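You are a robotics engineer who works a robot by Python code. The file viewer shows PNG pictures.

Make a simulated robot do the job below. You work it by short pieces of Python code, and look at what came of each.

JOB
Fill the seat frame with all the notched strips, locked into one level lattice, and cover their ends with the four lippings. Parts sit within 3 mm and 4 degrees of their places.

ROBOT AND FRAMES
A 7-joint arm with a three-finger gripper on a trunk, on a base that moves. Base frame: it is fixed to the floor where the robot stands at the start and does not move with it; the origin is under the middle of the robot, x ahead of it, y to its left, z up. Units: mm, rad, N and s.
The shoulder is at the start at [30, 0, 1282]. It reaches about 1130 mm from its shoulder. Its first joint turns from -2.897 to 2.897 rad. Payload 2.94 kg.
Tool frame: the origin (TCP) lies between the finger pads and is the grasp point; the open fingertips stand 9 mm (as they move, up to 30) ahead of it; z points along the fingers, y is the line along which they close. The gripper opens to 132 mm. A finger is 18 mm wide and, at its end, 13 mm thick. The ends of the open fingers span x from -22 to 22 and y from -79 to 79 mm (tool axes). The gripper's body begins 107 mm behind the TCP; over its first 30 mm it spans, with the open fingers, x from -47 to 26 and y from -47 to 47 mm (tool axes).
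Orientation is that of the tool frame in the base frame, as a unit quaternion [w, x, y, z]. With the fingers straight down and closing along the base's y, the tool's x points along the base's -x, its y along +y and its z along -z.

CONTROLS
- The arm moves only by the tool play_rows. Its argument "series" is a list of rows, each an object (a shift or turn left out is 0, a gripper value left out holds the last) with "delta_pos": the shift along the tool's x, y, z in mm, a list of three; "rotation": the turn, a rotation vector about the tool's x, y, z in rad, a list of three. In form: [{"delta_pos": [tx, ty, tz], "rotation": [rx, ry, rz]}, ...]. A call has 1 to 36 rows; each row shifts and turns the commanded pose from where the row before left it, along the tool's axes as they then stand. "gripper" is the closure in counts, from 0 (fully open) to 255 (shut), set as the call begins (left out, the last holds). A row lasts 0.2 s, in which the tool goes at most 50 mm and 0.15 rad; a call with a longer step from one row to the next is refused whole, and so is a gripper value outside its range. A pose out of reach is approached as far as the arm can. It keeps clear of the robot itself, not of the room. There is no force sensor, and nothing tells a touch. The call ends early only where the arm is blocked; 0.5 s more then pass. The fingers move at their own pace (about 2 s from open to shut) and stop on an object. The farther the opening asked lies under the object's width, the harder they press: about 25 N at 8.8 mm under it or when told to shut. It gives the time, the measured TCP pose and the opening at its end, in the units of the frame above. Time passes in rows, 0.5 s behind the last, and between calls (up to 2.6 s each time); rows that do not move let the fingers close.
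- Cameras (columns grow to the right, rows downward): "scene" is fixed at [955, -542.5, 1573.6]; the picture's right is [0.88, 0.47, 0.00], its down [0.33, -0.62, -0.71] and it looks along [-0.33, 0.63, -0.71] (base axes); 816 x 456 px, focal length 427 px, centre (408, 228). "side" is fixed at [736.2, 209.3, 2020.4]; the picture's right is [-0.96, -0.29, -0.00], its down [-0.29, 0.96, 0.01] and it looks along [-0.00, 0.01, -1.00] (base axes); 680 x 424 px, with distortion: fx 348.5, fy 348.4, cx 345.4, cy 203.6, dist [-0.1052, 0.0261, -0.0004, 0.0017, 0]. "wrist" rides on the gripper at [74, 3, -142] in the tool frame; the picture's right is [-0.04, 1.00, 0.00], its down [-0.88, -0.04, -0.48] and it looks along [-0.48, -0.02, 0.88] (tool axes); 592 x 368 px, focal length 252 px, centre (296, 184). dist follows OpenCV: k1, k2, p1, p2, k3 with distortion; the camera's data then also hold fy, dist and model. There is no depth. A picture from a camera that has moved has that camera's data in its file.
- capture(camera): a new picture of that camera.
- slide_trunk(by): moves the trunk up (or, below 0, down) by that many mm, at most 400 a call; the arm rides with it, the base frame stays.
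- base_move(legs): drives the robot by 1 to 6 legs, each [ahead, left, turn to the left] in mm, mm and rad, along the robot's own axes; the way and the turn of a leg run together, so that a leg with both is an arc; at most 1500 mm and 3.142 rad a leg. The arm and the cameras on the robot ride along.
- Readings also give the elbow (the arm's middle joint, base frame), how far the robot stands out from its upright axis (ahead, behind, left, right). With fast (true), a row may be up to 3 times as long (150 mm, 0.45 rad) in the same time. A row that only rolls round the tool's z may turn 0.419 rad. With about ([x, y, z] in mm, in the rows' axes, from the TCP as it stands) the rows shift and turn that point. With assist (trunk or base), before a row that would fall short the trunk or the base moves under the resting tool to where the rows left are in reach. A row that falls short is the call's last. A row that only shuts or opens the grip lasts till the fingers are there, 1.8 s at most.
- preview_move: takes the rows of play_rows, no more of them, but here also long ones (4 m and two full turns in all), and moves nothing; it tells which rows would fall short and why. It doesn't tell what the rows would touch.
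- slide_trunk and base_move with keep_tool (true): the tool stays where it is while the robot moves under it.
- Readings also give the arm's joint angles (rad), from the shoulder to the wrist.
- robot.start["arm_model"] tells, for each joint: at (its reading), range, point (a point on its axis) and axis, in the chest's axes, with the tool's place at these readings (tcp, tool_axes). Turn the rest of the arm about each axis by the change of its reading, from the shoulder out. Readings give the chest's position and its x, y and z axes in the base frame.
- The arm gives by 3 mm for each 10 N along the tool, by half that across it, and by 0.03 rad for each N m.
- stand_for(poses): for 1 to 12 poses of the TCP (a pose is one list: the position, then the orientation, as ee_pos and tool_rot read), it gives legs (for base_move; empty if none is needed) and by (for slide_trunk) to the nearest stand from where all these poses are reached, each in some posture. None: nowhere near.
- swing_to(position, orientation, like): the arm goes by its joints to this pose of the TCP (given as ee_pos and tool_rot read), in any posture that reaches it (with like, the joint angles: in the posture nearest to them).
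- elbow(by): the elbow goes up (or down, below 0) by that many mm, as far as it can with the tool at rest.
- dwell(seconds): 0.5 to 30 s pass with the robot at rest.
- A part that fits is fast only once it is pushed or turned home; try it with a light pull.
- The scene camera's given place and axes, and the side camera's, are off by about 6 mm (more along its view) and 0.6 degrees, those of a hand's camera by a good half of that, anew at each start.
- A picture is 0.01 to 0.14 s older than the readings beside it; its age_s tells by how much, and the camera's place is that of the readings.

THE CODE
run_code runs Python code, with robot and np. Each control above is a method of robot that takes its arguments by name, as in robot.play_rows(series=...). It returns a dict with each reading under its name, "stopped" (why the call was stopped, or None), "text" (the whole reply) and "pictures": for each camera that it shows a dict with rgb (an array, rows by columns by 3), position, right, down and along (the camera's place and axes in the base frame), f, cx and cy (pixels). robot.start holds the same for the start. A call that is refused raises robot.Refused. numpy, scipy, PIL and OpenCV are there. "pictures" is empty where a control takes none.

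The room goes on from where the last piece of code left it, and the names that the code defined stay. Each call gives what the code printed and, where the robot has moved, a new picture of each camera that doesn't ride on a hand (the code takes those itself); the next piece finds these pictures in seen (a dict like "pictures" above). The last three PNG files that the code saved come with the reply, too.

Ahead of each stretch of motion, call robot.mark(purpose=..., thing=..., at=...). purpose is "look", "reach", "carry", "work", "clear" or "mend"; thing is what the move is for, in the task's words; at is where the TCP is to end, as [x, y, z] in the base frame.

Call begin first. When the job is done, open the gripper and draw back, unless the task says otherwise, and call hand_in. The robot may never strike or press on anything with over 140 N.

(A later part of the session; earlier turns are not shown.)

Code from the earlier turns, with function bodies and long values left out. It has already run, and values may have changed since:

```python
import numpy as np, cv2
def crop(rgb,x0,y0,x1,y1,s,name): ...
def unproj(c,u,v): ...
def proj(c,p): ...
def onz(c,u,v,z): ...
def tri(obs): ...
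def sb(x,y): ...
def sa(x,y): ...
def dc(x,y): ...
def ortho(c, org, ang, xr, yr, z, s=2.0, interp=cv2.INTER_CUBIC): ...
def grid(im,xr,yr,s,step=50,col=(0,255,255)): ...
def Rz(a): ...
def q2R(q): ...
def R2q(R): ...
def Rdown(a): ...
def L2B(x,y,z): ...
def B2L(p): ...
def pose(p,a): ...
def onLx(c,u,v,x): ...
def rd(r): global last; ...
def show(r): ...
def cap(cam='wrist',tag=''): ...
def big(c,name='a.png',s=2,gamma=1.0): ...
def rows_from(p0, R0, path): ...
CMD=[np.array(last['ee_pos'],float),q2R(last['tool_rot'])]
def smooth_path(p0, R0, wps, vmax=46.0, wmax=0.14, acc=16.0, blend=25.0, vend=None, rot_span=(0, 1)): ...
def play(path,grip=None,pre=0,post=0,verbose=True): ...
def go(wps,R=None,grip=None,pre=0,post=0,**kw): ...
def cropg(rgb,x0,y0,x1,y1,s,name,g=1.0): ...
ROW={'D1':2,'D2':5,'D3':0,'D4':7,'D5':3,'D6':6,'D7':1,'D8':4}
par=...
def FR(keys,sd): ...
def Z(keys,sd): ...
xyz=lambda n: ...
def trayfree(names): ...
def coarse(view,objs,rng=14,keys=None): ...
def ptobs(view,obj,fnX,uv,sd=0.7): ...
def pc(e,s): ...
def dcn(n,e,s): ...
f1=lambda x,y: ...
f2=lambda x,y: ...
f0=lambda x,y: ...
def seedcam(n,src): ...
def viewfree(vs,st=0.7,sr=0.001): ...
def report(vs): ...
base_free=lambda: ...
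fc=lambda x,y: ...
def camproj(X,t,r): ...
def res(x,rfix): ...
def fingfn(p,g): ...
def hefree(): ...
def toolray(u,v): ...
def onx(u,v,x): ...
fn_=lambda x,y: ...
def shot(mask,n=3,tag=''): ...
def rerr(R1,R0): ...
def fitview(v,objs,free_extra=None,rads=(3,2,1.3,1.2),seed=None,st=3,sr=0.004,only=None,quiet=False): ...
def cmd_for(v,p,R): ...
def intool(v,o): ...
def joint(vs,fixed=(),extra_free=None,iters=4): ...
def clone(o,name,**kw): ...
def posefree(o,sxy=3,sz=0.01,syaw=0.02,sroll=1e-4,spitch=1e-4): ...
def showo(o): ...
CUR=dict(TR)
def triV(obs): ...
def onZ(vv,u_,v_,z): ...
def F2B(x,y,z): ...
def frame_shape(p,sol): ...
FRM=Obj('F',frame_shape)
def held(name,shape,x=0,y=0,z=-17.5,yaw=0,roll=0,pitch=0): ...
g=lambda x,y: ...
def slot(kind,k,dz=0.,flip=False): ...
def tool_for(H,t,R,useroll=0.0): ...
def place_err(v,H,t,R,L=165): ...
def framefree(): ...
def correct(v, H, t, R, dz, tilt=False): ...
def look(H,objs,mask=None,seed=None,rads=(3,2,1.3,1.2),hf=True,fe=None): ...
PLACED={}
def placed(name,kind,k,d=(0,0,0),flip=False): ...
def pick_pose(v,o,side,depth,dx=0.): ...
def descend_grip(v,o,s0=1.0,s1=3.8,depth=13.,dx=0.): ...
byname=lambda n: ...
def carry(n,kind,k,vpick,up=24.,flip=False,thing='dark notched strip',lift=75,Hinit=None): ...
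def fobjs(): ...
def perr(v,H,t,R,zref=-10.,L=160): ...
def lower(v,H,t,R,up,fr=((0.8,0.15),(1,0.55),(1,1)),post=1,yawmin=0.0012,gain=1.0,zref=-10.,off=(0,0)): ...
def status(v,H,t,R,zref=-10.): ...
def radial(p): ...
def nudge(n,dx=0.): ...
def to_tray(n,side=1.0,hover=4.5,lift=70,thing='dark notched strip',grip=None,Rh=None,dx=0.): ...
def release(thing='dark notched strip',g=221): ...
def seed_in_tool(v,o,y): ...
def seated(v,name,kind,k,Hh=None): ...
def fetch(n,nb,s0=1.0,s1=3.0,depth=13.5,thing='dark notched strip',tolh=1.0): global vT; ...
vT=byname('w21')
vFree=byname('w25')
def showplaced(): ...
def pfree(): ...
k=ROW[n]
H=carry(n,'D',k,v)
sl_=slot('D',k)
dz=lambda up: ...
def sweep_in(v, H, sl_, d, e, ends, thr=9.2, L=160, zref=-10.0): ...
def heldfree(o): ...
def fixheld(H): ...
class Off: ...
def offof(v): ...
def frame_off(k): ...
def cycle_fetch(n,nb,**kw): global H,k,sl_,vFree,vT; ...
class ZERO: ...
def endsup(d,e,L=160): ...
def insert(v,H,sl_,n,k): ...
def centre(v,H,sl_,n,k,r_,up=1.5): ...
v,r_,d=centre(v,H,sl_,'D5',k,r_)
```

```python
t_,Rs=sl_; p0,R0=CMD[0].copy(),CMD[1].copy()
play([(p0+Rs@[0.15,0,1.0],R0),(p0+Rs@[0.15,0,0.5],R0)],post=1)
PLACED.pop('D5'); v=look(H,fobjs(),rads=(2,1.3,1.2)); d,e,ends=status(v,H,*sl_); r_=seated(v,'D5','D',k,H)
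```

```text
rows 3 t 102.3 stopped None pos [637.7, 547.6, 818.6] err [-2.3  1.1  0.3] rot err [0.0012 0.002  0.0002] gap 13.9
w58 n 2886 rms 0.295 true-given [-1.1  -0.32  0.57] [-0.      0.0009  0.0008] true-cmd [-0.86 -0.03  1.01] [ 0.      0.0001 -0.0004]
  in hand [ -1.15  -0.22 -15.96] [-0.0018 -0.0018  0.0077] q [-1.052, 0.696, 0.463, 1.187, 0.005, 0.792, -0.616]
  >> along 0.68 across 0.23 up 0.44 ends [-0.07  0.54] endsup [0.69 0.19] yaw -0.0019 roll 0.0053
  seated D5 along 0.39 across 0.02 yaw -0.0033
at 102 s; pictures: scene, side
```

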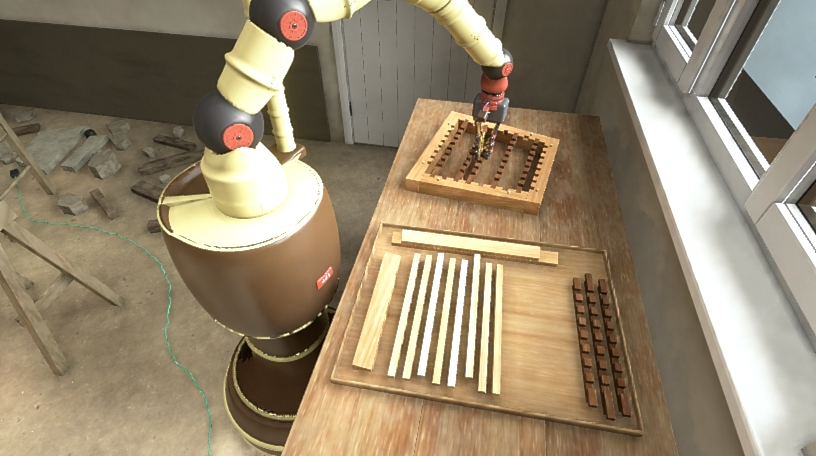

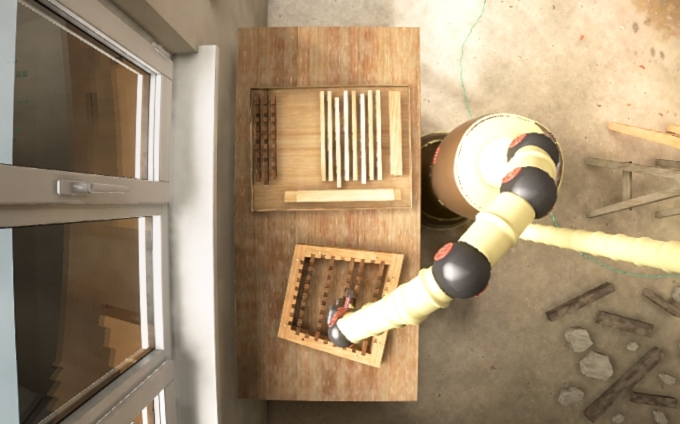

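```python
def resid(v):
    print(v.name,[(g['obj'].name,len(g['e']),round(1.48*float(np.median(np.abs(gres(Dflt(par),g)))),2)) for g in v.G])
fitview(v,fobjs(),pfree(),rads=(1.5,1.2)); resid(v); showplaced()
u=byname('w51'); resid(u)
```

```text
w58 n 2940 rms 0.200 true-given [-1.34 -0.36  0.72] [-0.0013  0.0003  0.    ] true-cmd [-1.09 -0.07  1.16] [-0.0012 -0.0005 -0.0012]
w58 [('F', 1072, 0.18), ('inD1', 198, 0.32), ('inD2', 402, 0.18), ('inD3', 435, 0.32), ('inD4', 521, 0.13), ('inD5', 312, 0.33)]
    D1 along -0.14 across 0.27 z -0.23 yaw 0.0010
    D2 along 0.04 across -0.26 z -0.03 yaw 0.0005
    D3 along 0.53 across -0.30 z -0.09 yaw -0.0006
    D4 along -0.23 across -0.17 z -0.08 yaw 0.0003
    D5 along 0.42 across 0.02 z -0.07 yaw -0.0036
w51 [('P3', 7, 0.48), ('P4', 73, 0.15), ('P5', 181, 0.36), ('P6', 291, 0.25), ('P7', 373, 0.27), ('P8a', 470, 0.39), ('D5_52', 298, 0.36), ('D6_52', 242, 0.33), ('D7', 369, 0.25), ('D8', 441, 0.2)]
at 102 s; pictures: none, as the robot has not moved
```

```python
release()
v,d,e,ends=cycle_fetch('D6','D7',tolh=1.3)
```

```text
rows 1 t 103.2 stopped None pos [639.3, 547.1, 818.3] err [-0.7  0.6  0. ] rot err [-0.0015 -0.001  -0.0013] gap 17.6
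rows 23 t 108.2 stopped None pos [1050.6, 59.4, 816.7] err [-1.  -1.1  0.1] rot err [-0.0023 -0.0042 -0.0044] gap 17.6
w59 n 2107 rms 0.309 true-given [-0.86  1.32  1.63] [-0.0017  0.0001 -0.0008] true-cmd [-1.69  0.28  1.54] [-0.001  -0.0045 -0.0036]
  hover [  1.01   2.   -33.75] [ 0.0037  0.002  -0.0031]
rows 4 t 109.3 stopped None pos [1051.2, 59.4, 800.6] err [0.1 0.3 1.3] rot err [ 0.0004 -0.0038 -0.0044] gap 17.6
w60 n 1945 rms 0.308 true-given [-0.99  0.54  0.91] [-0.0006  0.0007 -0.0003] true-cmd [-0.05  0.54  1.9 ] [-0.0004 -0.0049 -0.0033]
w60 n 1909 rms 0.254 true-given [-0.85  0.64  0.77] [-0.0018  0.0018 -0.    ] true-cmd [0.09 0.63 1.76] [-0.0017 -0.0038 -0.003 ]
  astride [ -0.4    1.36 -17.1 ] [ 0.0031  0.0025 -0.0477]
D7_61 L [ 1.04935e+03 -2.67530e+02 -1.80000e-01] yaw -71.68 roll -0.70 pitch -0.00
rows 1 t 110.3 stopped None pos [1051.5, 59.8, 800.8] err [0.4 0.7 1.5] rot err [-0.0012 -0.0026 -0.0044] gap 14.0
rows 21 t 114.8 stopped None pos [743.5, 557.2, 842.7] err [ 0.2 -0.1 -0.6] rot err [ 0.0013 -0.0008  0.0005] gap 14.0
w61 n 2746 rms 0.296 true-given [0.46 0.55 0.87] [0.0011 0.0005 0.0002] true-cmd [ 0.37 -0.46  1.21] [ 0.0009 -0.0004  0.0017]
  in hand [ -0.26  -0.15 -16.64] [-0.0007  0.0017  0.0126] q [-0.939, 0.841, 0.356, 0.981, 0.005, 0.956, -0.73]
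  >> along 1.52 across 0.47 up 24.95 ends [0.62 0.31] endsup [24.49 25.41] yaw 0.0010 roll 0.0108
    D1 along -0.18 across 0.44 z -0.21 yaw 0.0015
    D2 along -0.00 across -0.16 z -0.02 yaw 0.0021
    D3 along 0.49 across -0.14 z -0.08 yaw -0.0007
    D4 along -0.34 across -0.12 z -0.08 yaw -0.0000
    D5 along 0.59 across 0.24 z -0.09 yaw -0.0030
at 115 s; pictures: scene, side, a.png
```

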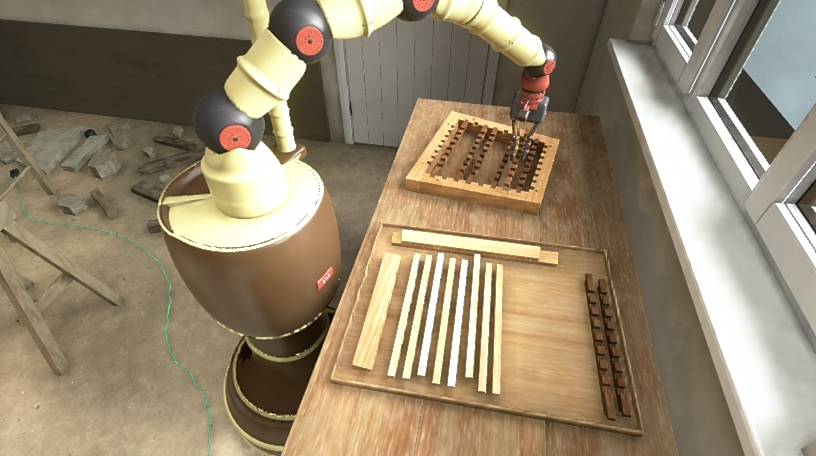

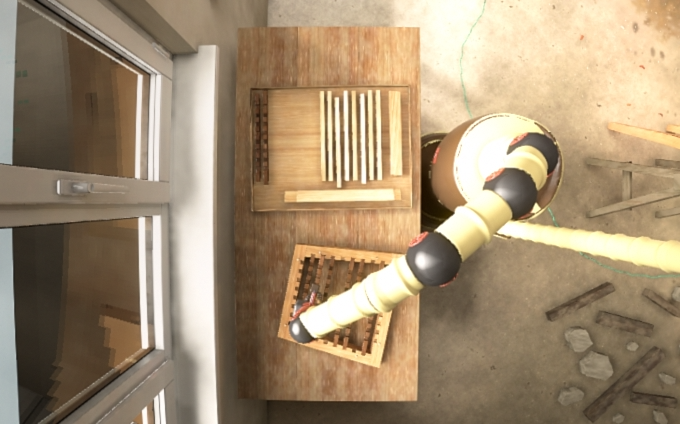

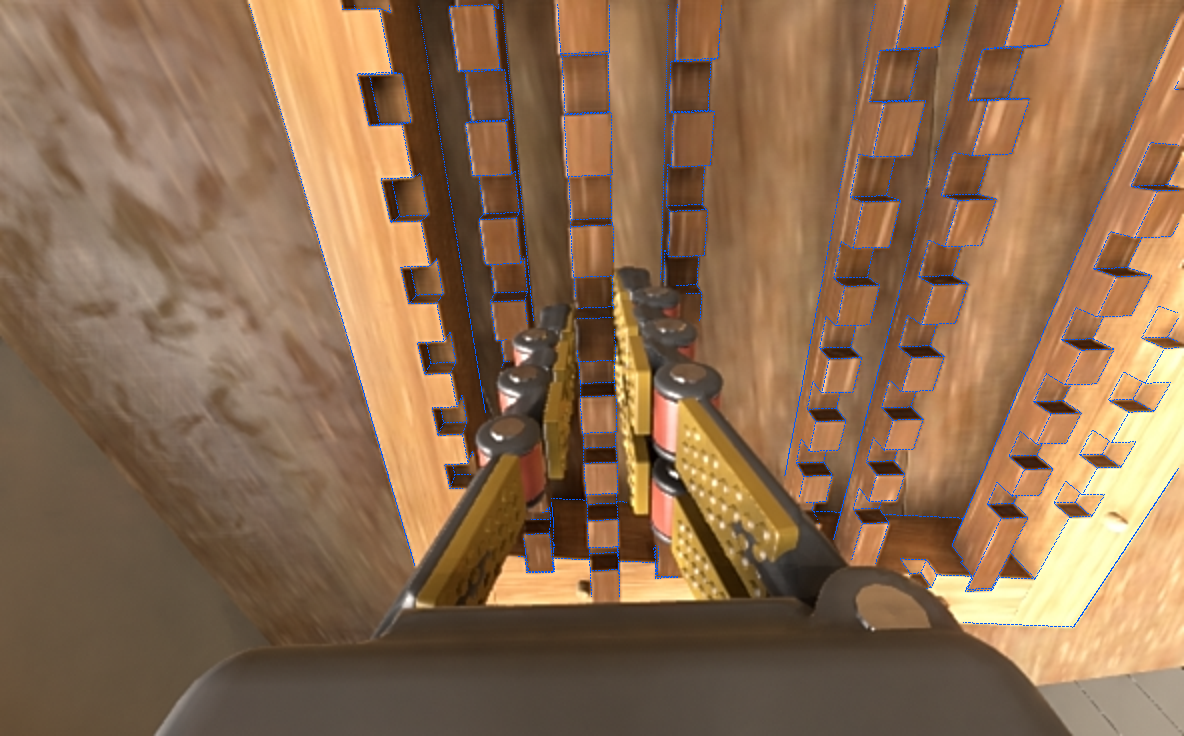

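```python
def insert(v,H,sl_,n,k,off=(0.15,0)):
    lower(v,H,*sl_,12.8,gain=0.7,yawmin=0.003,off=off); v=look(H,fobjs()); d,e,ends=status(v,H,*sl_)
    g=0.6 if max(abs(d[0]),abs(d[1]))<1.0 else 0.75
    lower(v,H,*sl_,7.3,gain=g,yawmin=0.003,fr=((0.9,0.15),(1,0.4),(1,0.7),(1,1)),off=off); v=look(H,fobjs(),rads=(4,3,2,1.3,1.2)); d,e,ends=status(v,H,*sl_)
    for i in range(2):
        if endsup(d,e).max()<8.9: break
        sweep_in(v,H,sl_,d,e,ends,thr=8.9); v=look(H,fobjs(),rads=(4,3,2,1.3,1.2)); d,e,ends=status(v,H,*sl_)
    if endsup(d,e).max()>=8.9: print('STILL HANGS'); return v,None
    lower(v,H,*sl_,-0.8,fr=((0.8,0.35),(0.8,0.7),(0.8,1)),yawmin=0.004,off=off); v=look(H,fobjs(),rads=(3,2,1.3,1.2)); d,e,ends=status(v,H,*sl_)
    return v,seated(v,n,'D',k,H)
v,r_=insert(v,H,sl_,'D6',k)
```

```text
rows 4 t 116.0 stopped None pos [741.6, 557.4, 831.6] err [-1.3 -0.8  0.5] rot err [ 0.0013 -0.0008  0.0005] gap 14.0
w62 n 2753 rms 0.304 true-given [-0.29  0.32 -0.09] [-0.0004  0.0011  0.002 ] true-cmd [-0.65  0.88  0.74] [ 0.0014 -0.001   0.0016]
  in hand [ -0.26  -0.15 -16.63] [-0.001   0.0017  0.0121] q [-0.942, 0.859, 0.36, 0.974, 0.003, 0.942, -0.726]
  >> along -0.89 across -0.73 up 12.34 ends [-0.63 -0.82] endsup [11.82 12.86] yaw 0.0006 roll 0.0110
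rows 5 t 117.0 stopped None pos [743.1, 558.9, 827.1] err [-0.3  1.3  1. ] rot err [-0.0001  0.0005  0.0005] gap 14.0
w63 n 2786 rms 0.298 true-given [-0.24 -0.03 -0.14] [0.0003 0.0003 0.0002] true-cmd [-0.19  0.97  1.61] [-0.001  -0.0003 -0.0004]
  in hand [ -0.25  -0.16 -16.62] [-0.0018  0.0011  0.01  ] q [-0.941, 0.867, 0.36, 0.969, 0.003, 0.942, -0.724]
  >> along -0.23 across 0.12 up 8.17 ends [-0.24  0.47] endsup [8.11 8.22] yaw -0.0022 roll 0.0079
rows 4 t 117.9 stopped None pos [743.7, 556.8, 818.4] err [ 0.4 -0.5  1.3] rot err [-0.0003  0.0033  0.0005] gap 14.0
w64 n 2845 rms 0.319 true-given [-0.74  0.81  0.17] [ 0.0009  0.002  -0.0007] true-cmd [0.2  0.5  2.22] [-0.0012  0.0007 -0.0002]
  in hand [ -0.24   0.05 -16.62] [0.0002 0.0011 0.0173] q [-0.939, 0.878, 0.361, 0.965, 0.003, 0.934, -0.726]
  >> along 0.59 across 0.63 up -0.19 ends [0.63 0.63] endsup [-0.23 -0.14] yaw -0.0000 roll 0.0142
  seated D6 along 0.63 across 0.77 yaw 0.0007
at 118 s; pictures: scene, side
```

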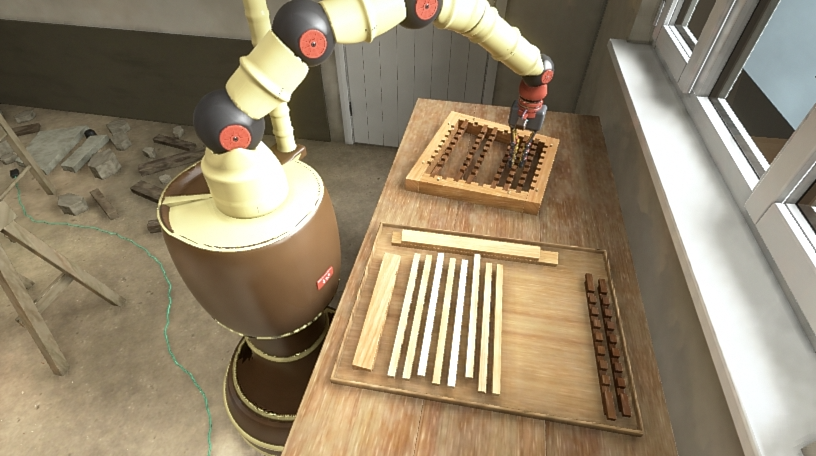

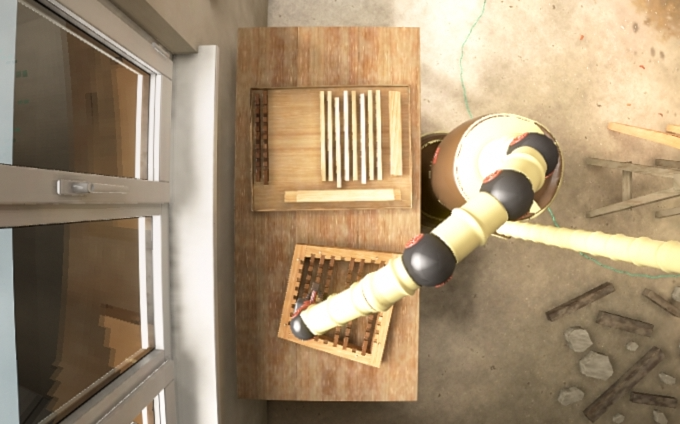

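```python
t_,Rs=sl_; p0,R0=CMD[0].copy(),CMD[1].copy()
play([(p0+Rs@[-0.2,-0.3,1.8],R0),(p0+Rs@[-0.3,-0.5,1.5],R0)],post=1)
PLACED.pop('D6'); v=look(H,fobjs(),rads=(2,1.3,1.2)); d,e,ends=status(v,H,*sl_); r_=seated(v,'D6','D',k,H)
```

```text
rows 3 t 118.6 stopped None pos [742.7, 557.9, 817.9] err [-0.1  0.3 -0.7] rot err [0.0012 0.002  0.0005] gap 14.0
w65 n 2851 rms 0.318 true-given [-0.12 -0.13  0.59] [ 0.0017 -0.0002  0.001 ] true-cmd [0.15 0.15 1.16] [ 0.0013 -0.0008  0.0015]
  in hand [ -0.26   0.04 -16.62] [0.0004 0.001  0.0166] q [-0.941, 0.873, 0.365, 0.969, 0.005, 0.929, -0.728]
  >> along 0.55 across 0.07 up 0.26 ends [ 0.36 -0.23] endsup [-0.13  0.64] yaw 0.0018 roll 0.0151
  seated D6 along 0.36 across 0.25 yaw 0.0026
at 119 s; pictures: scene, side
```

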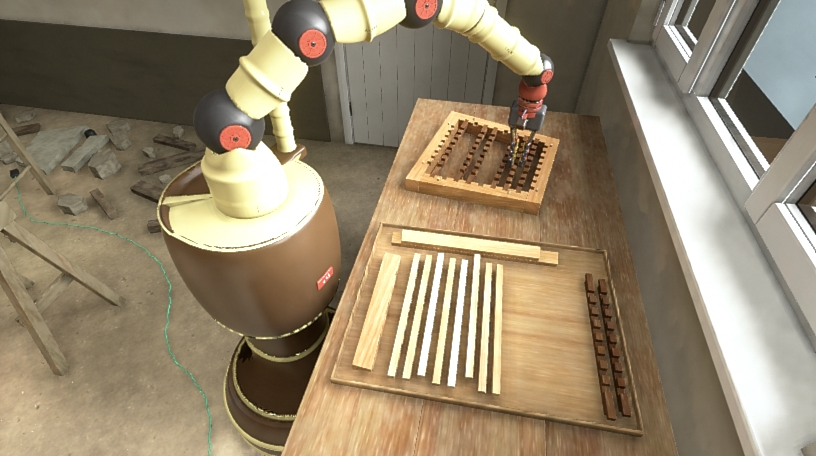

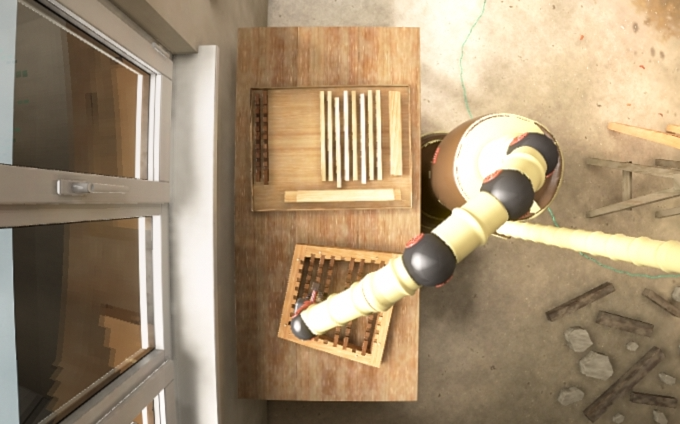

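```python
release()
def frame_off(k): return Off(np.array([-1.7,0.7,0.8])+np.array([1.9,0.0,0.3])*k/7,[-0.0,-0.002,0.001])
v,d,e,ends=cycle_fetch('D7','D8',tolh=1.3)
```

```text
rows 1 t 119.8 stopped None pos [741.5, 559.3, 820.5] err [-1.3  1.7  1.9] rot err [-0.0003  0.0033  0.0005] gap 17.5
rows 22 t 124.5 stopped None pos [1077.2, 70.0, 815.4] err [-2.8  0.1 -1.2] rot err [ 0.0016 -0.0022 -0.0025] gap 17.5
w66 n 1301 rms 0.327 true-given [0.55 1.28 1.21] [-0.0041 -0.0005  0.004 ] true-cmd [-2.71  1.42  2.03] [-0.003  -0.0055  0.0035]
  hover [  1.5    3.65 -34.25] [ 0.0008  0.0043 -0.0033]
rows 3 t 125.2 stopped None pos [1080.4, 68.8, 815.3] err [-2.8 -0.4  1. ] rot err [ 0.0016 -0.0022 -0.0033] gap 17.5
w67 n 1215 rms 0.296 true-given [1.05 1.3  1.59] [-0.0031 -0.0004  0.0055] true-cmd [-1.66  1.6   3.52] [-0.0025 -0.0053  0.0028]
  hover2 [ -0.29  -0.16 -33.48] [ 0.0007  0.0037 -0.0033]
rows 4 t 126.4 stopped None pos [1078.7, 68.9, 799.3] err [-1.5  0.5  2. ] rot err [ 0.0016 -0.0022 -0.0033] gap 17.5
w68 n 1099 rms 0.328 true-given [0.3  1.93 2.51] [-0.004   0.0002  0.005 ] true-cmd [0.09 1.55 4.06] [-0.0032 -0.0036  0.0035]
w68 n 1198 rms 0.318 true-given [0.68 2.01 2.81] [-0.0052  0.      0.0057] true-cmd [0.47 1.63 4.37] [-0.0043 -0.0039  0.0042]
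  astride [ -0.69   1.39 -17.11] [-0.      0.005  -0.0487]
D8_69 L [ 1.08056e+03 -2.66390e+02 -1.40000e-01] yaw -71.30 roll 0.08 pitch 0.00
rows 1 t 127.3 stopped None pos [1078.9, 67.5, 799.9] err [-1.3 -0.9  2.6] rot err [-0.     -0.001  -0.0033] gap 13.8
rows 24 t 132.2 stopped None pos [569.5, 541.3, 845.4] err [-1.2  1.2  2.3] rot err [-0.0008 -0.0019  0.0033] gap 13.8
w69 n 3277 rms 0.159 true-given [-0.9  -0.02 -0.87] [-0.0004  0.0004 -0.0005] true-cmd [-0.19  1.43  1.8 ] [-0.0019 -0.0061  0.0016]
  in hand [ -0.65  -0.19 -16.61] [-0.0015 -0.0009  0.0111] q [-1.141, 0.567, 0.513, 1.293, -0.003, 0.764, -0.522]
  >> along -0.47 across 1.60 up 25.45 ends [1.63 1.58] endsup [26.28 24.61] yaw 0.0001 roll 0.0151
    D1 along -0.13 across 0.34 z -0.20 yaw 0.0003
    D2 along 0.01 across -0.20 z -0.03 yaw 0.0010
    D3 along 0.49 across 0.20 z -0.09 yaw 0.0004
    D4 along -0.20 across -0.14 z -0.07 yaw -0.0000
    D5 along 0.56 across 0.30 z -0.11 yaw -0.0013
    D6 along 0.38 across -0.24 z -0.11 yaw 0.0002
at 132 s; pictures: scene, side, a.png
```

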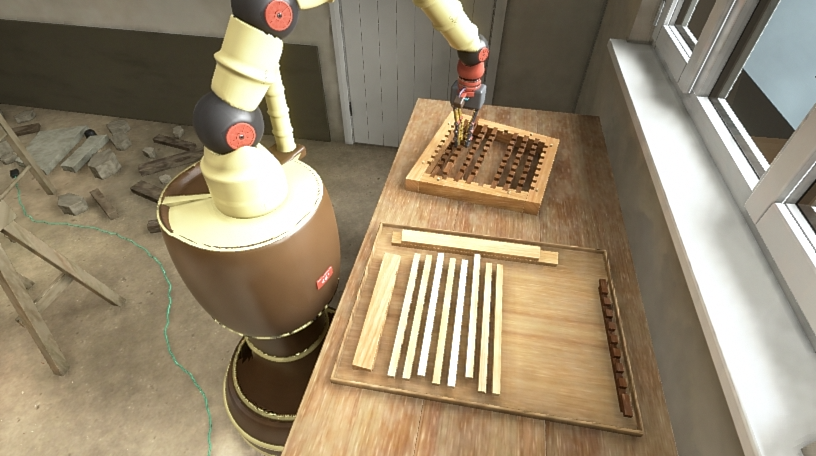

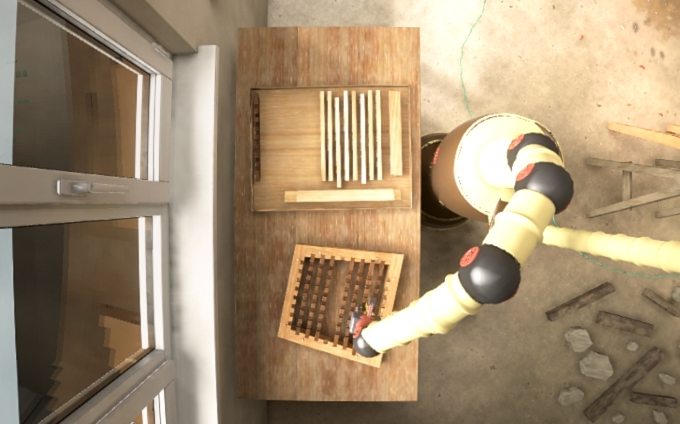

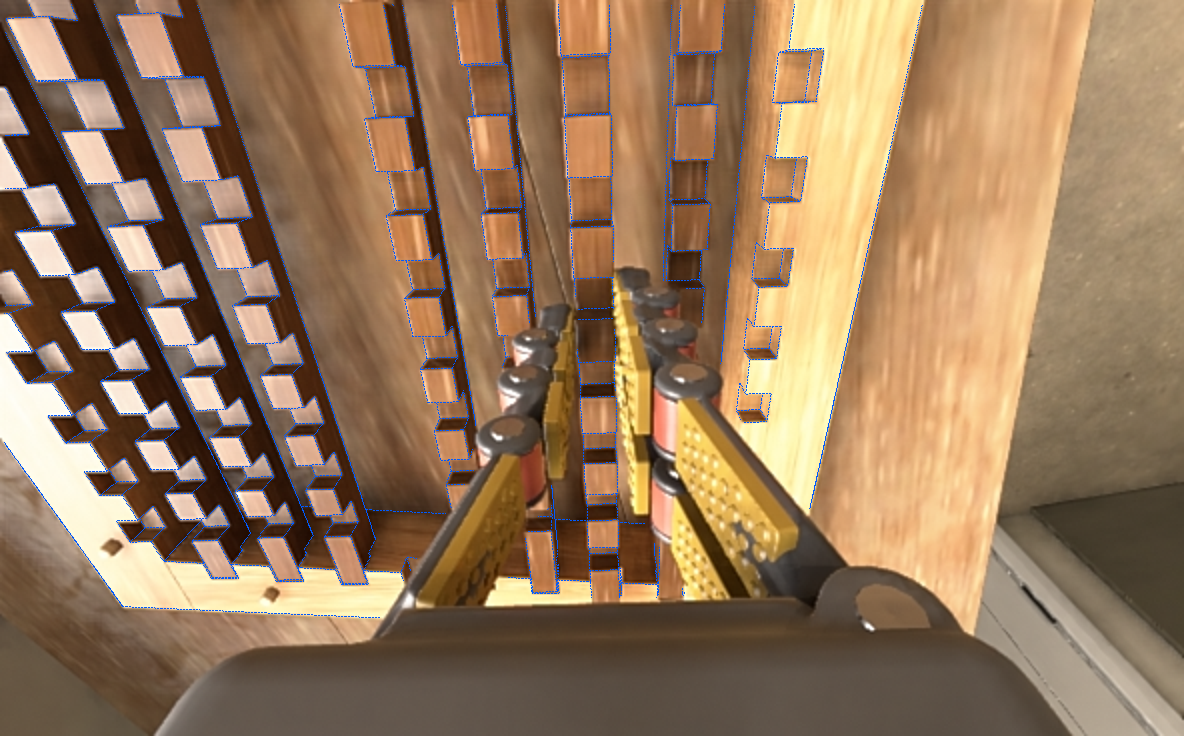

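```python
v,r_=insert(v,H,sl_,'D7',k)
u=byname('w67'); overlay(par,u,[o for o in u.objs],'a.png',s=2.5)
```

```text
rows 4 t 133.3 stopped None pos [569.1, 540.3, 831.2] err [-0.5  0.8  0.7] rot err [-0.0008 -0.0019  0.0018] gap 13.8
w70 n 3181 rms 0.167 true-given [-0.44  0.53  0.03] [-0.0016 -0.0001 -0.0005] true-cmd [0.36 1.64 1.12] [-0.0023 -0.006   0.0016]
  in hand [ -0.65  -0.16 -16.6 ] [-0.0015 -0.001   0.0111] q [-1.141, 0.583, 0.52, 1.288, -0.003, 0.745, -0.522]
  >> along -0.19 across 1.07 up 12.13 ends [1.08 1.05] endsup [13.03 11.23] yaw 0.0001 roll 0.0149
rows 5 t 134.6 stopped None pos [567.8, 539.8, 825.0] err [-1.1  0.6 -0.7] rot err [-0.005  -0.0036 -0.001 ] gap 13.8
w71 n 3324 rms 0.184 true-given [ 0.21 -0.45  0.1 ] [-0.0028 -0.0022 -0.0013] true-cmd [-0.69  1.27  0.6 ] [-0.0051 -0.0066 -0.0012]
  in hand [ -0.64  -0.04 -16.61] [-0.0005 -0.0003  0.0146] q [-1.145, 0.588, 0.525, 1.29, -0.005, 0.738, -0.515]
  >> along 0.42 across -0.65 up 6.78 ends [-0.9  -0.39] endsup [8.05 5.51] yaw -0.0016 roll 0.0187
rows 4 t 135.4 stopped None pos [568.2, 541.0, 818.7] err [-1.2  1.5  0.6] rot err [ 0.0035 -0.0031  0.0005] gap 13.8
w72 n 3305 rms 0.183 true-given [ 1.07 -0.49 -0.48] [-0.0004 -0.0022 -0.0012] true-cmd [-0.36  1.22  1.4 ] [ 0.0012 -0.0054 -0.0003]
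  in hand [ -0.63   0.08 -16.61] [ 0.0005 -0.0001  0.0165] q [-1.141, 0.599, 0.529, 1.285, 0.0, 0.726, -0.522]
  >> along 0.11 across 0.32 up -0.00 ends [0.36 0.27] endsup [ 0.19 -0.19] yaw 0.0003 roll 0.0200
  seated D7 along 0.09 across 0.39 yaw 0.0004
at 135 s; pictures: scene, side, a.png
```

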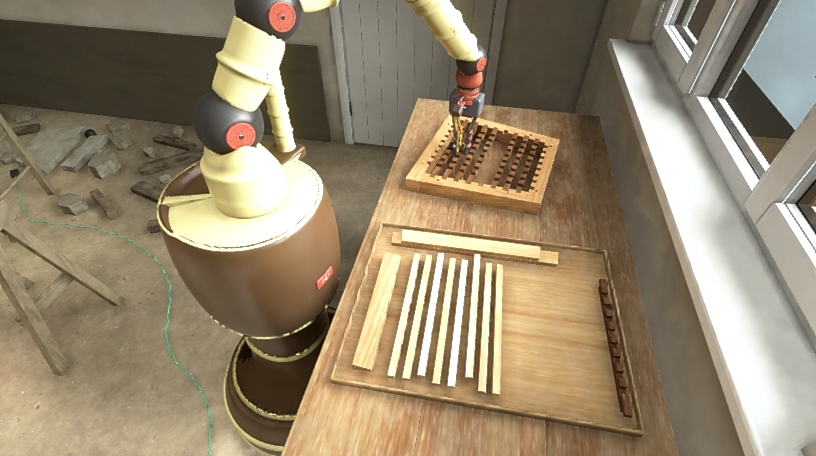

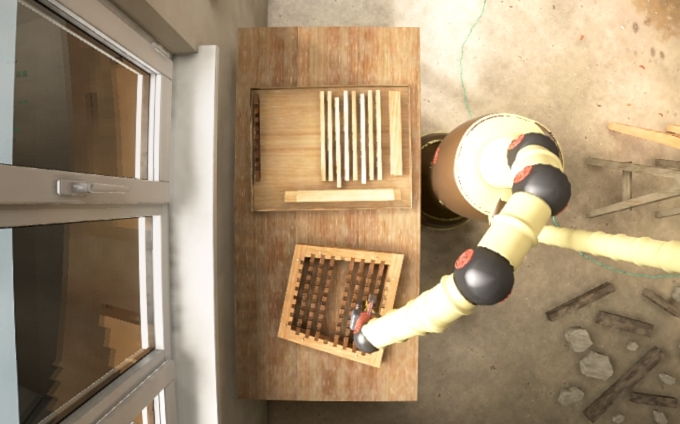

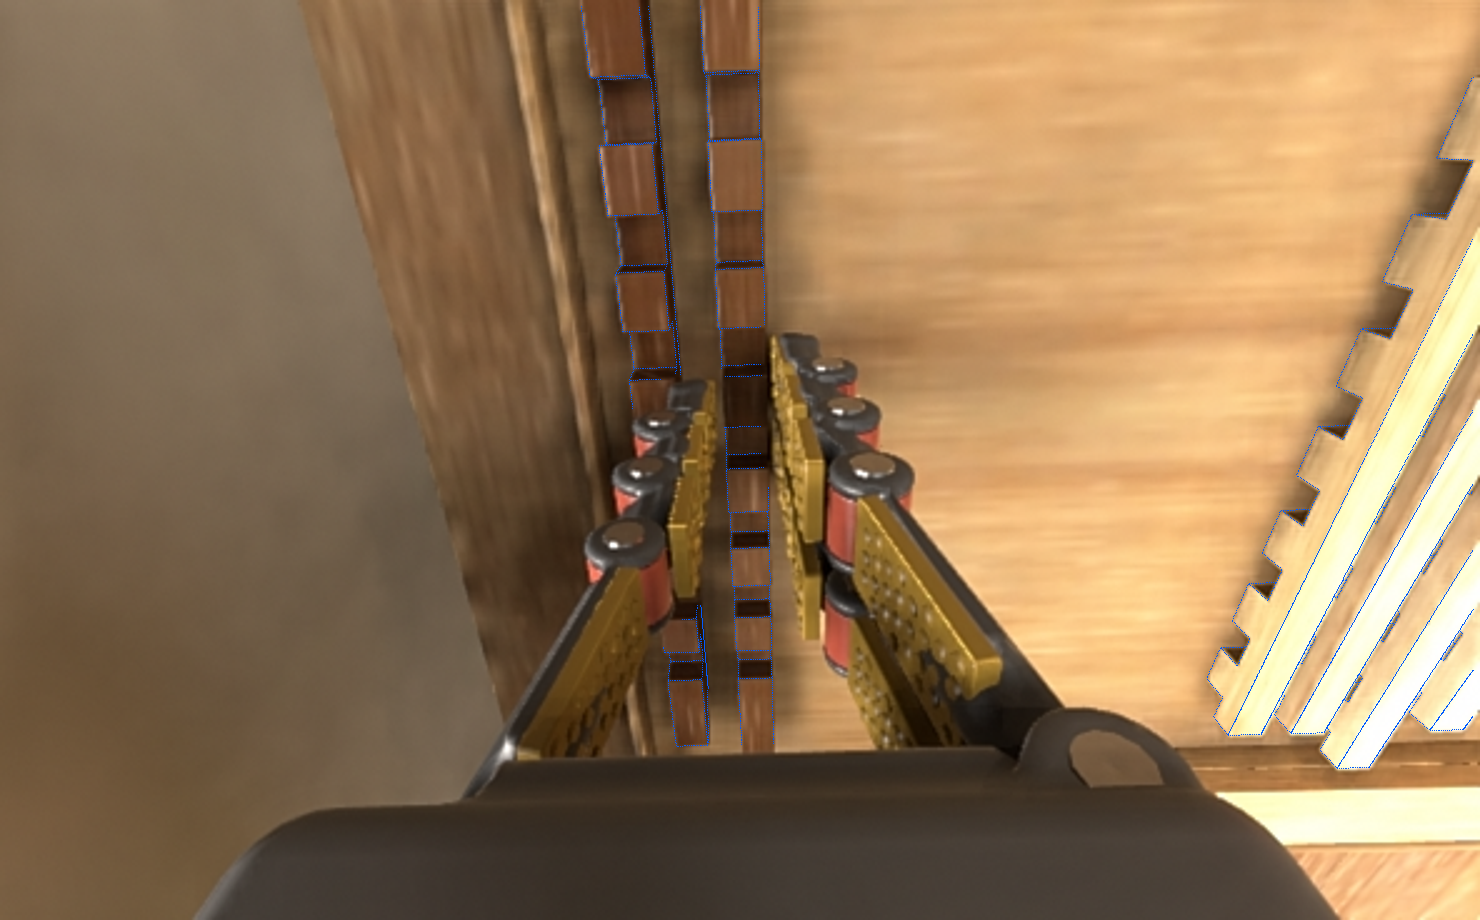

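```python
def line2(obs):
    A=[];b=[]
    for vv,u_,v_ in obs:
        C,d=vv.ray(Dflt(par),u_,v_); C=Rz(-np.radians(18.3))@C; d=Rz(-np.radians(18.3))@d
        A.append([d[2],-d[0]]); b.append(d[2]*C[0]-d[0]*C[2])
    return np.linalg.lstsq(np.array(A),np.array(b),rcond=None)[0]
ua,ub=byname('w43'),byname('w67')
cropg(ua.img,20,0,140,100,10,'a.png',0.8); cropg(ub.img,180,0,300,100,10,'b.png',0.7)
print('outer',line2([(ua,88/2,0),(ub,505/2.5,0)]),'inner',line2([(ua,104/2,0),(ub,526/2.5,0)]))
o=CUR['D8']; print(Rz(-np.radians(18.3))@o.pose(Dflt(par))[0])
```

```text
outer [1109.9855951   756.68959541] inner [1103.95289378  758.06609451]
[1079.14060046 -272.09658328  784.37036966]
at 135 s; pictures: a.png, b.png
```

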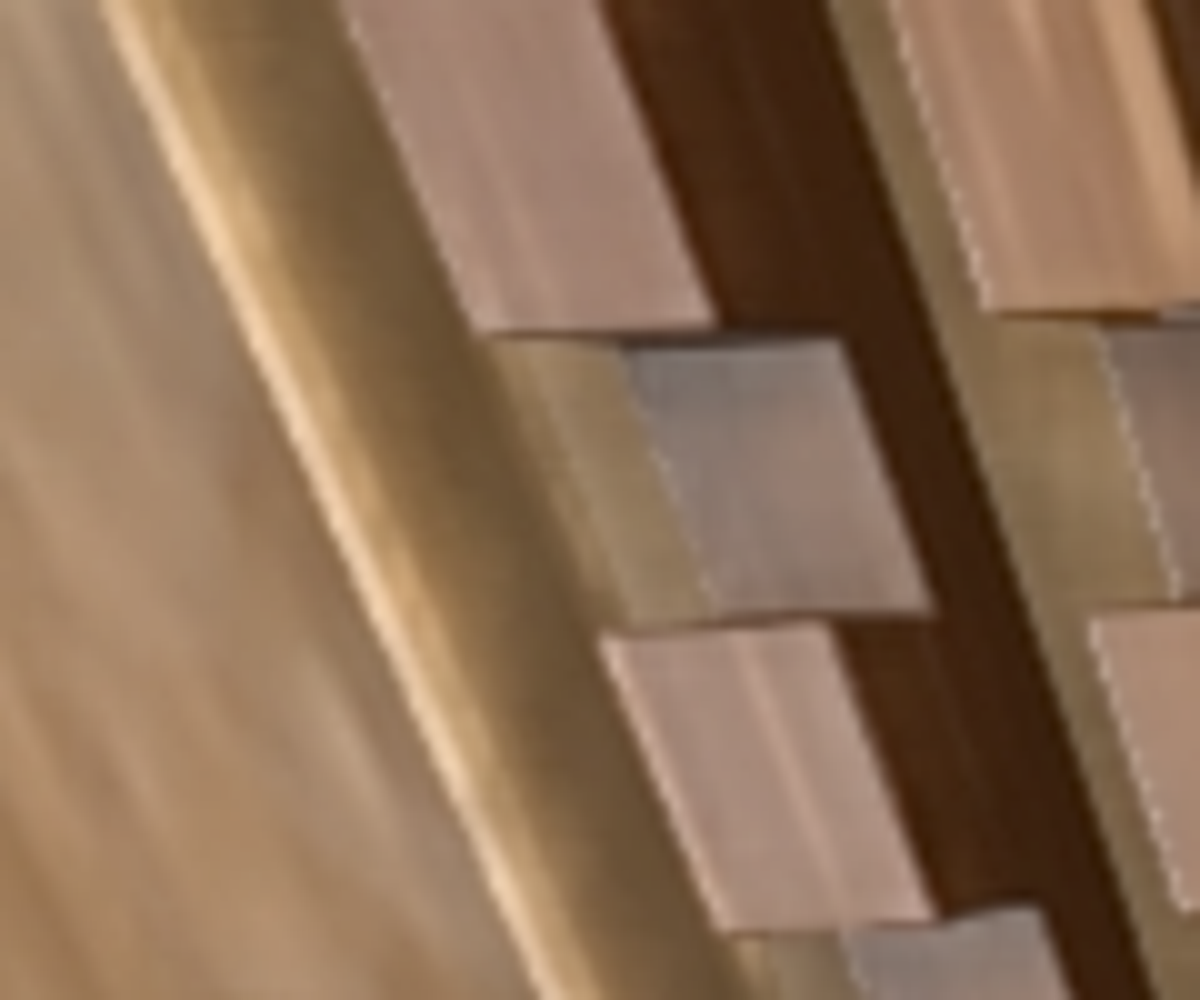

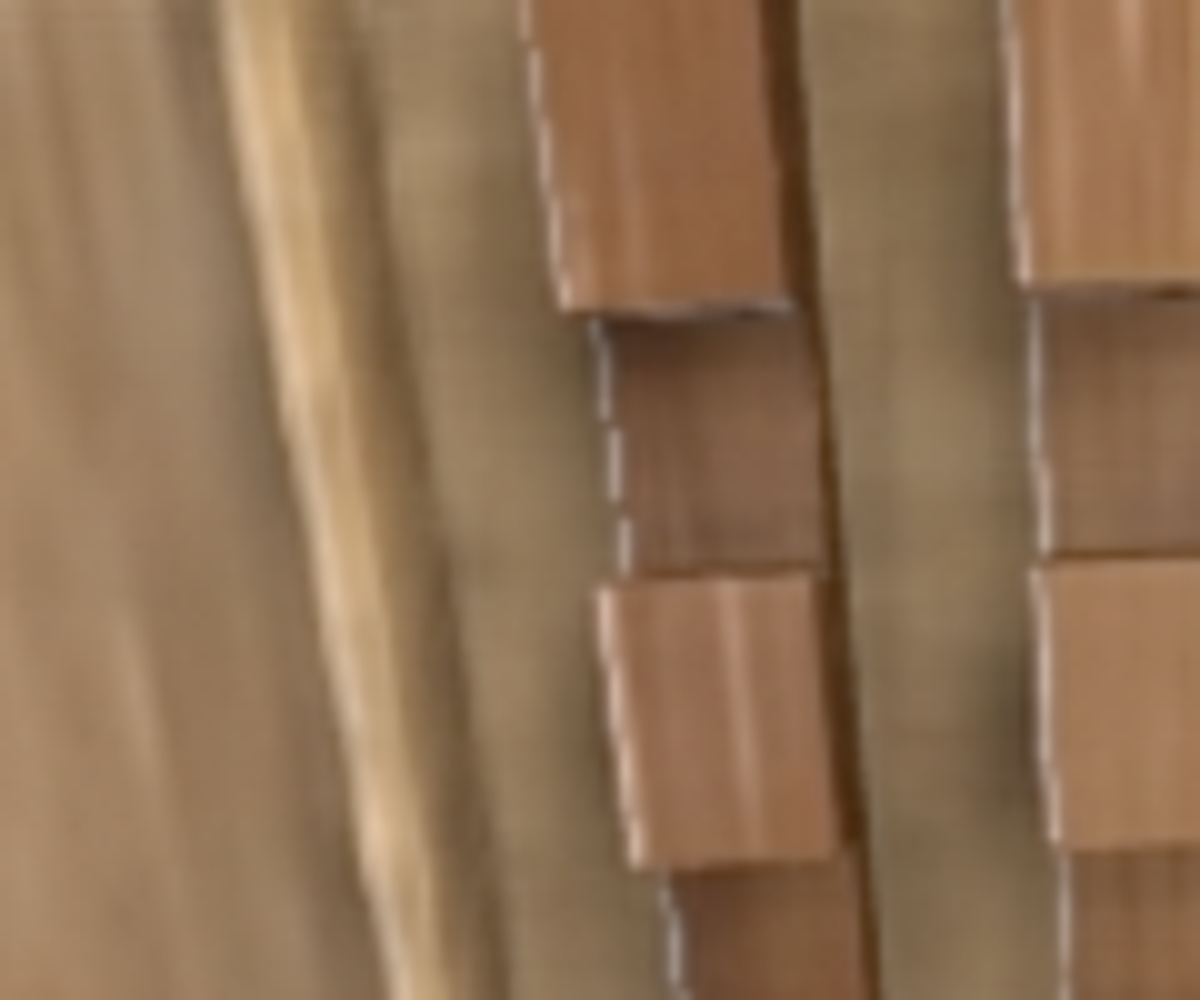

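```python
print('outer',line2([(ua,29.5,0),(ub,201.3,0)]),'inner',line2([(ua,37.5,0),(ub,210,0)]))
print(Rz(-np.radians(18.3))@onZ(ub,215.5,0,764.6))
print(robot.preview_move(series=rows_from(CMD[0],CMD[1],[(CMD[0]+[0,0,70],CMD[1]),(o.pose(Dflt(par))[0]+[0,0,100],Rdown(par[o.name+'.yaw'])),(o.pose(Dflt(par))[0]+[5,0,10],Rdown(par[o.name+'.yaw']))]))['text'])
```

```text
outer [1105.83381481  772.10859286] inner [1099.9801979   773.67259791]
[1098.87977122 -378.23280163  764.6       ]
every row is in reach
at 135 s; pictures: scene, side
```

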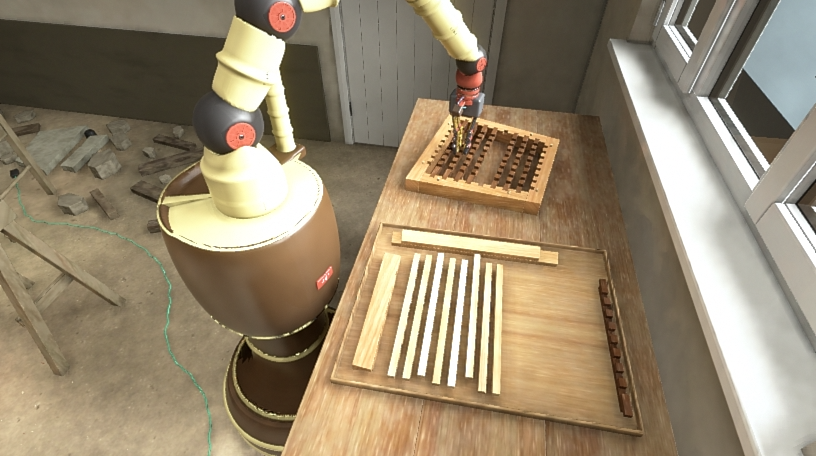

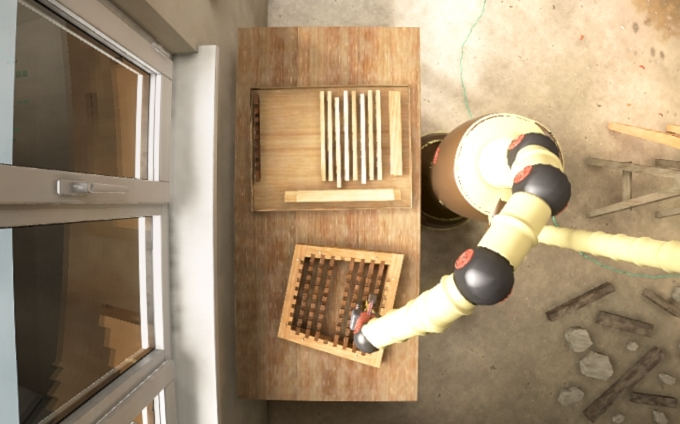

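```python
release()
_fitview=fitview
def fitview(v,objs,free_extra=None,rads=(3,2,1.3,1.2),seed=None,st=3,sr=None,only=None,quiet=False):
    if sr is None: sr=0.004 if FRM in objs else 0.0012; st=3 if FRM in objs else 1.5
    return _fitview(v,objs,free_extra,rads,seed,st,sr,only,quiet)
# keep only the last dark strip and the pale ones; undo the doubtful turn of the last views
u=byname('w67'); o=clone([x for x in u.objs if x.name.startswith('D8')][0],'D8z')
for nm in ('w68',):
    u=byname(nm); ob=[x if not x.name.startswith('D8') else o for x in u.objs]; d7=[x for x in ob if x.name.startswith('D7')][0]
    _fitview(u,ob,{**posefree(o),**posefree(d7,3,0.3,0.02,0.1)},rads=(3,2,1.3),st=1.0,sr=0.0008); showo(o)
CUR['D8']=o
def cycle_fetch(n,nb,voff=None,**kw):
    global vT,vFree,H,sl_,k
    vT=voff or Off([-0.3,-0.4,2.3],[0.0,-0.001,-0.001])
    v,a,e=fetch(n,nb,**kw)
    overlay(par,v,list(CUR.values()),'b.png',s=2)
    assert abs(a[1])<2.6 and -19.5<a[2]<-13.5 and abs(a[0])<4, 'not astride'
    k=ROW[n]; vFree=frame_off(k); H=carry(n,'D',k,v); sl_=slot('D',k)
    assert 12<last['finger_gap']<15
    par[H.name+'.z']+=0.3
    v=look(H,fobjs(),seed=ZERO,rads=(4,3,2,1.3,1.2),fe=pfree()); d,e,ends=status(v,H,*sl_); fixheld(H); showplaced()
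    overlay(par,v,fobjs()+[H],'a.png',s=2)
    return v,d,e,ends
v,d,e,ends=cycle_fetch('D8',None,voff=Off([-2.2,0.3,2.0],[0,-0.003,-0.001]),s0=0.3,s1=4.2,depth=13.2,tolh=1.3)
```

```text
rows 1 t 136.2 stopped None pos [570.3, 539.9, 818.1] err [0.9 0.4 0. ] rot err [ 0.0005 -0.0005  0.0005] gap 17.4
w68 n 981 rms 0.299 true-given [-0.    0.96  2.18] [-0.0004  0.0007  0.0009] true-cmd [-0.21  0.58  3.73] [ 0.0004 -0.0032 -0.0006]
D8z L [1077.83 -267.47    0.  ] yaw -72.28 roll -0.00 pitch -0.00
rows 24 t 141.3 stopped None pos [1109.3, 78.3, 819.6] err [-0.3  0.1  2.7] rot err [-0.0004 -0.0002 -0.0093] gap 17.4
w73 n 830 rms 0.261 true-given [0.26 0.21 0.96] [-0.0009  0.0017  0.001 ] true-cmd [-0.29  1.    4.22] [-0.002  -0.0009 -0.0053]
  hover [ -0.08   0.46 -36.72] [0.0168 0.0012 0.0026]
rows 4 t 142.6 stopped None pos [1105.8, 77.6, 799.1] err [-0.2  0.5  2.1] rot err [ 0.0007  0.0014 -0.0061] gap 17.6
w74 n 760 rms 0.492 true-given [2.57 0.05 3.  ] [-0.0023 -0.0001  0.0025] true-cmd [ 2.71 -0.03  5.56] [-0.0034  0.0011 -0.0037]
w74 n 830 rms 0.356 true-given [-0.41  0.31  1.05] [-0.0009  0.0006  0.0009] true-cmd [-0.27  0.23  3.61] [-0.002   0.0018 -0.0053]
  astride [ -0.42   1.43 -16.11] [ 0.0029  0.0004 -0.0417]
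rows 1 t 143.5 stopped None pos [1105.6, 77.6, 798.7] err [-0.4  0.5  1.7] rot err [ 0.0028 -0.0025  0.0039] gap 14.0
rows 22 t 148.0 stopped None pos [674.2, 552.4, 843.8] err [-0.1  1.7  1.8] rot err [ 0.0006 -0.0033 -0.0038] gap 14.0
w75 n 3588 rms 0.254 true-given [ 0.08 -0.2  -0.22] [ 0.0012  0.0005 -0.0017] true-cmd [0.42 0.79 2.16] [ 0.002  -0.0049 -0.0029]
  in hand [ -0.24  -0.16 -15.71] [-0.0013  0.0012  0.0124] q [-1.014, 0.703, 0.438, 1.119, 0.0, 0.873, -0.648]
  >> along 0.15 across 1.35 up 25.59 ends [0.69 2.02] endsup [25.44 25.74] yaw -0.0041 roll 0.0154
    D1 along -0.12 across 0.35 z -0.20 yaw -0.0000
    D2 along 0.09 across -0.13 z -0.02 yaw 0.0008
    D3 along 0.59 across 0.19 z -0.09 yaw 0.0002
    D4 along -0.24 across -0.22 z -0.06 yaw 0.0003
    D5 along 0.58 across 0.51 z -0.11 yaw -0.0004
    D6 along 0.48 across -0.28 z -0.10 yaw 0.0000
    D7 along 0.17 across 0.41 z -0.10 yaw 0.0001
at 148 s; pictures: scene, side, b.png, a.png
```

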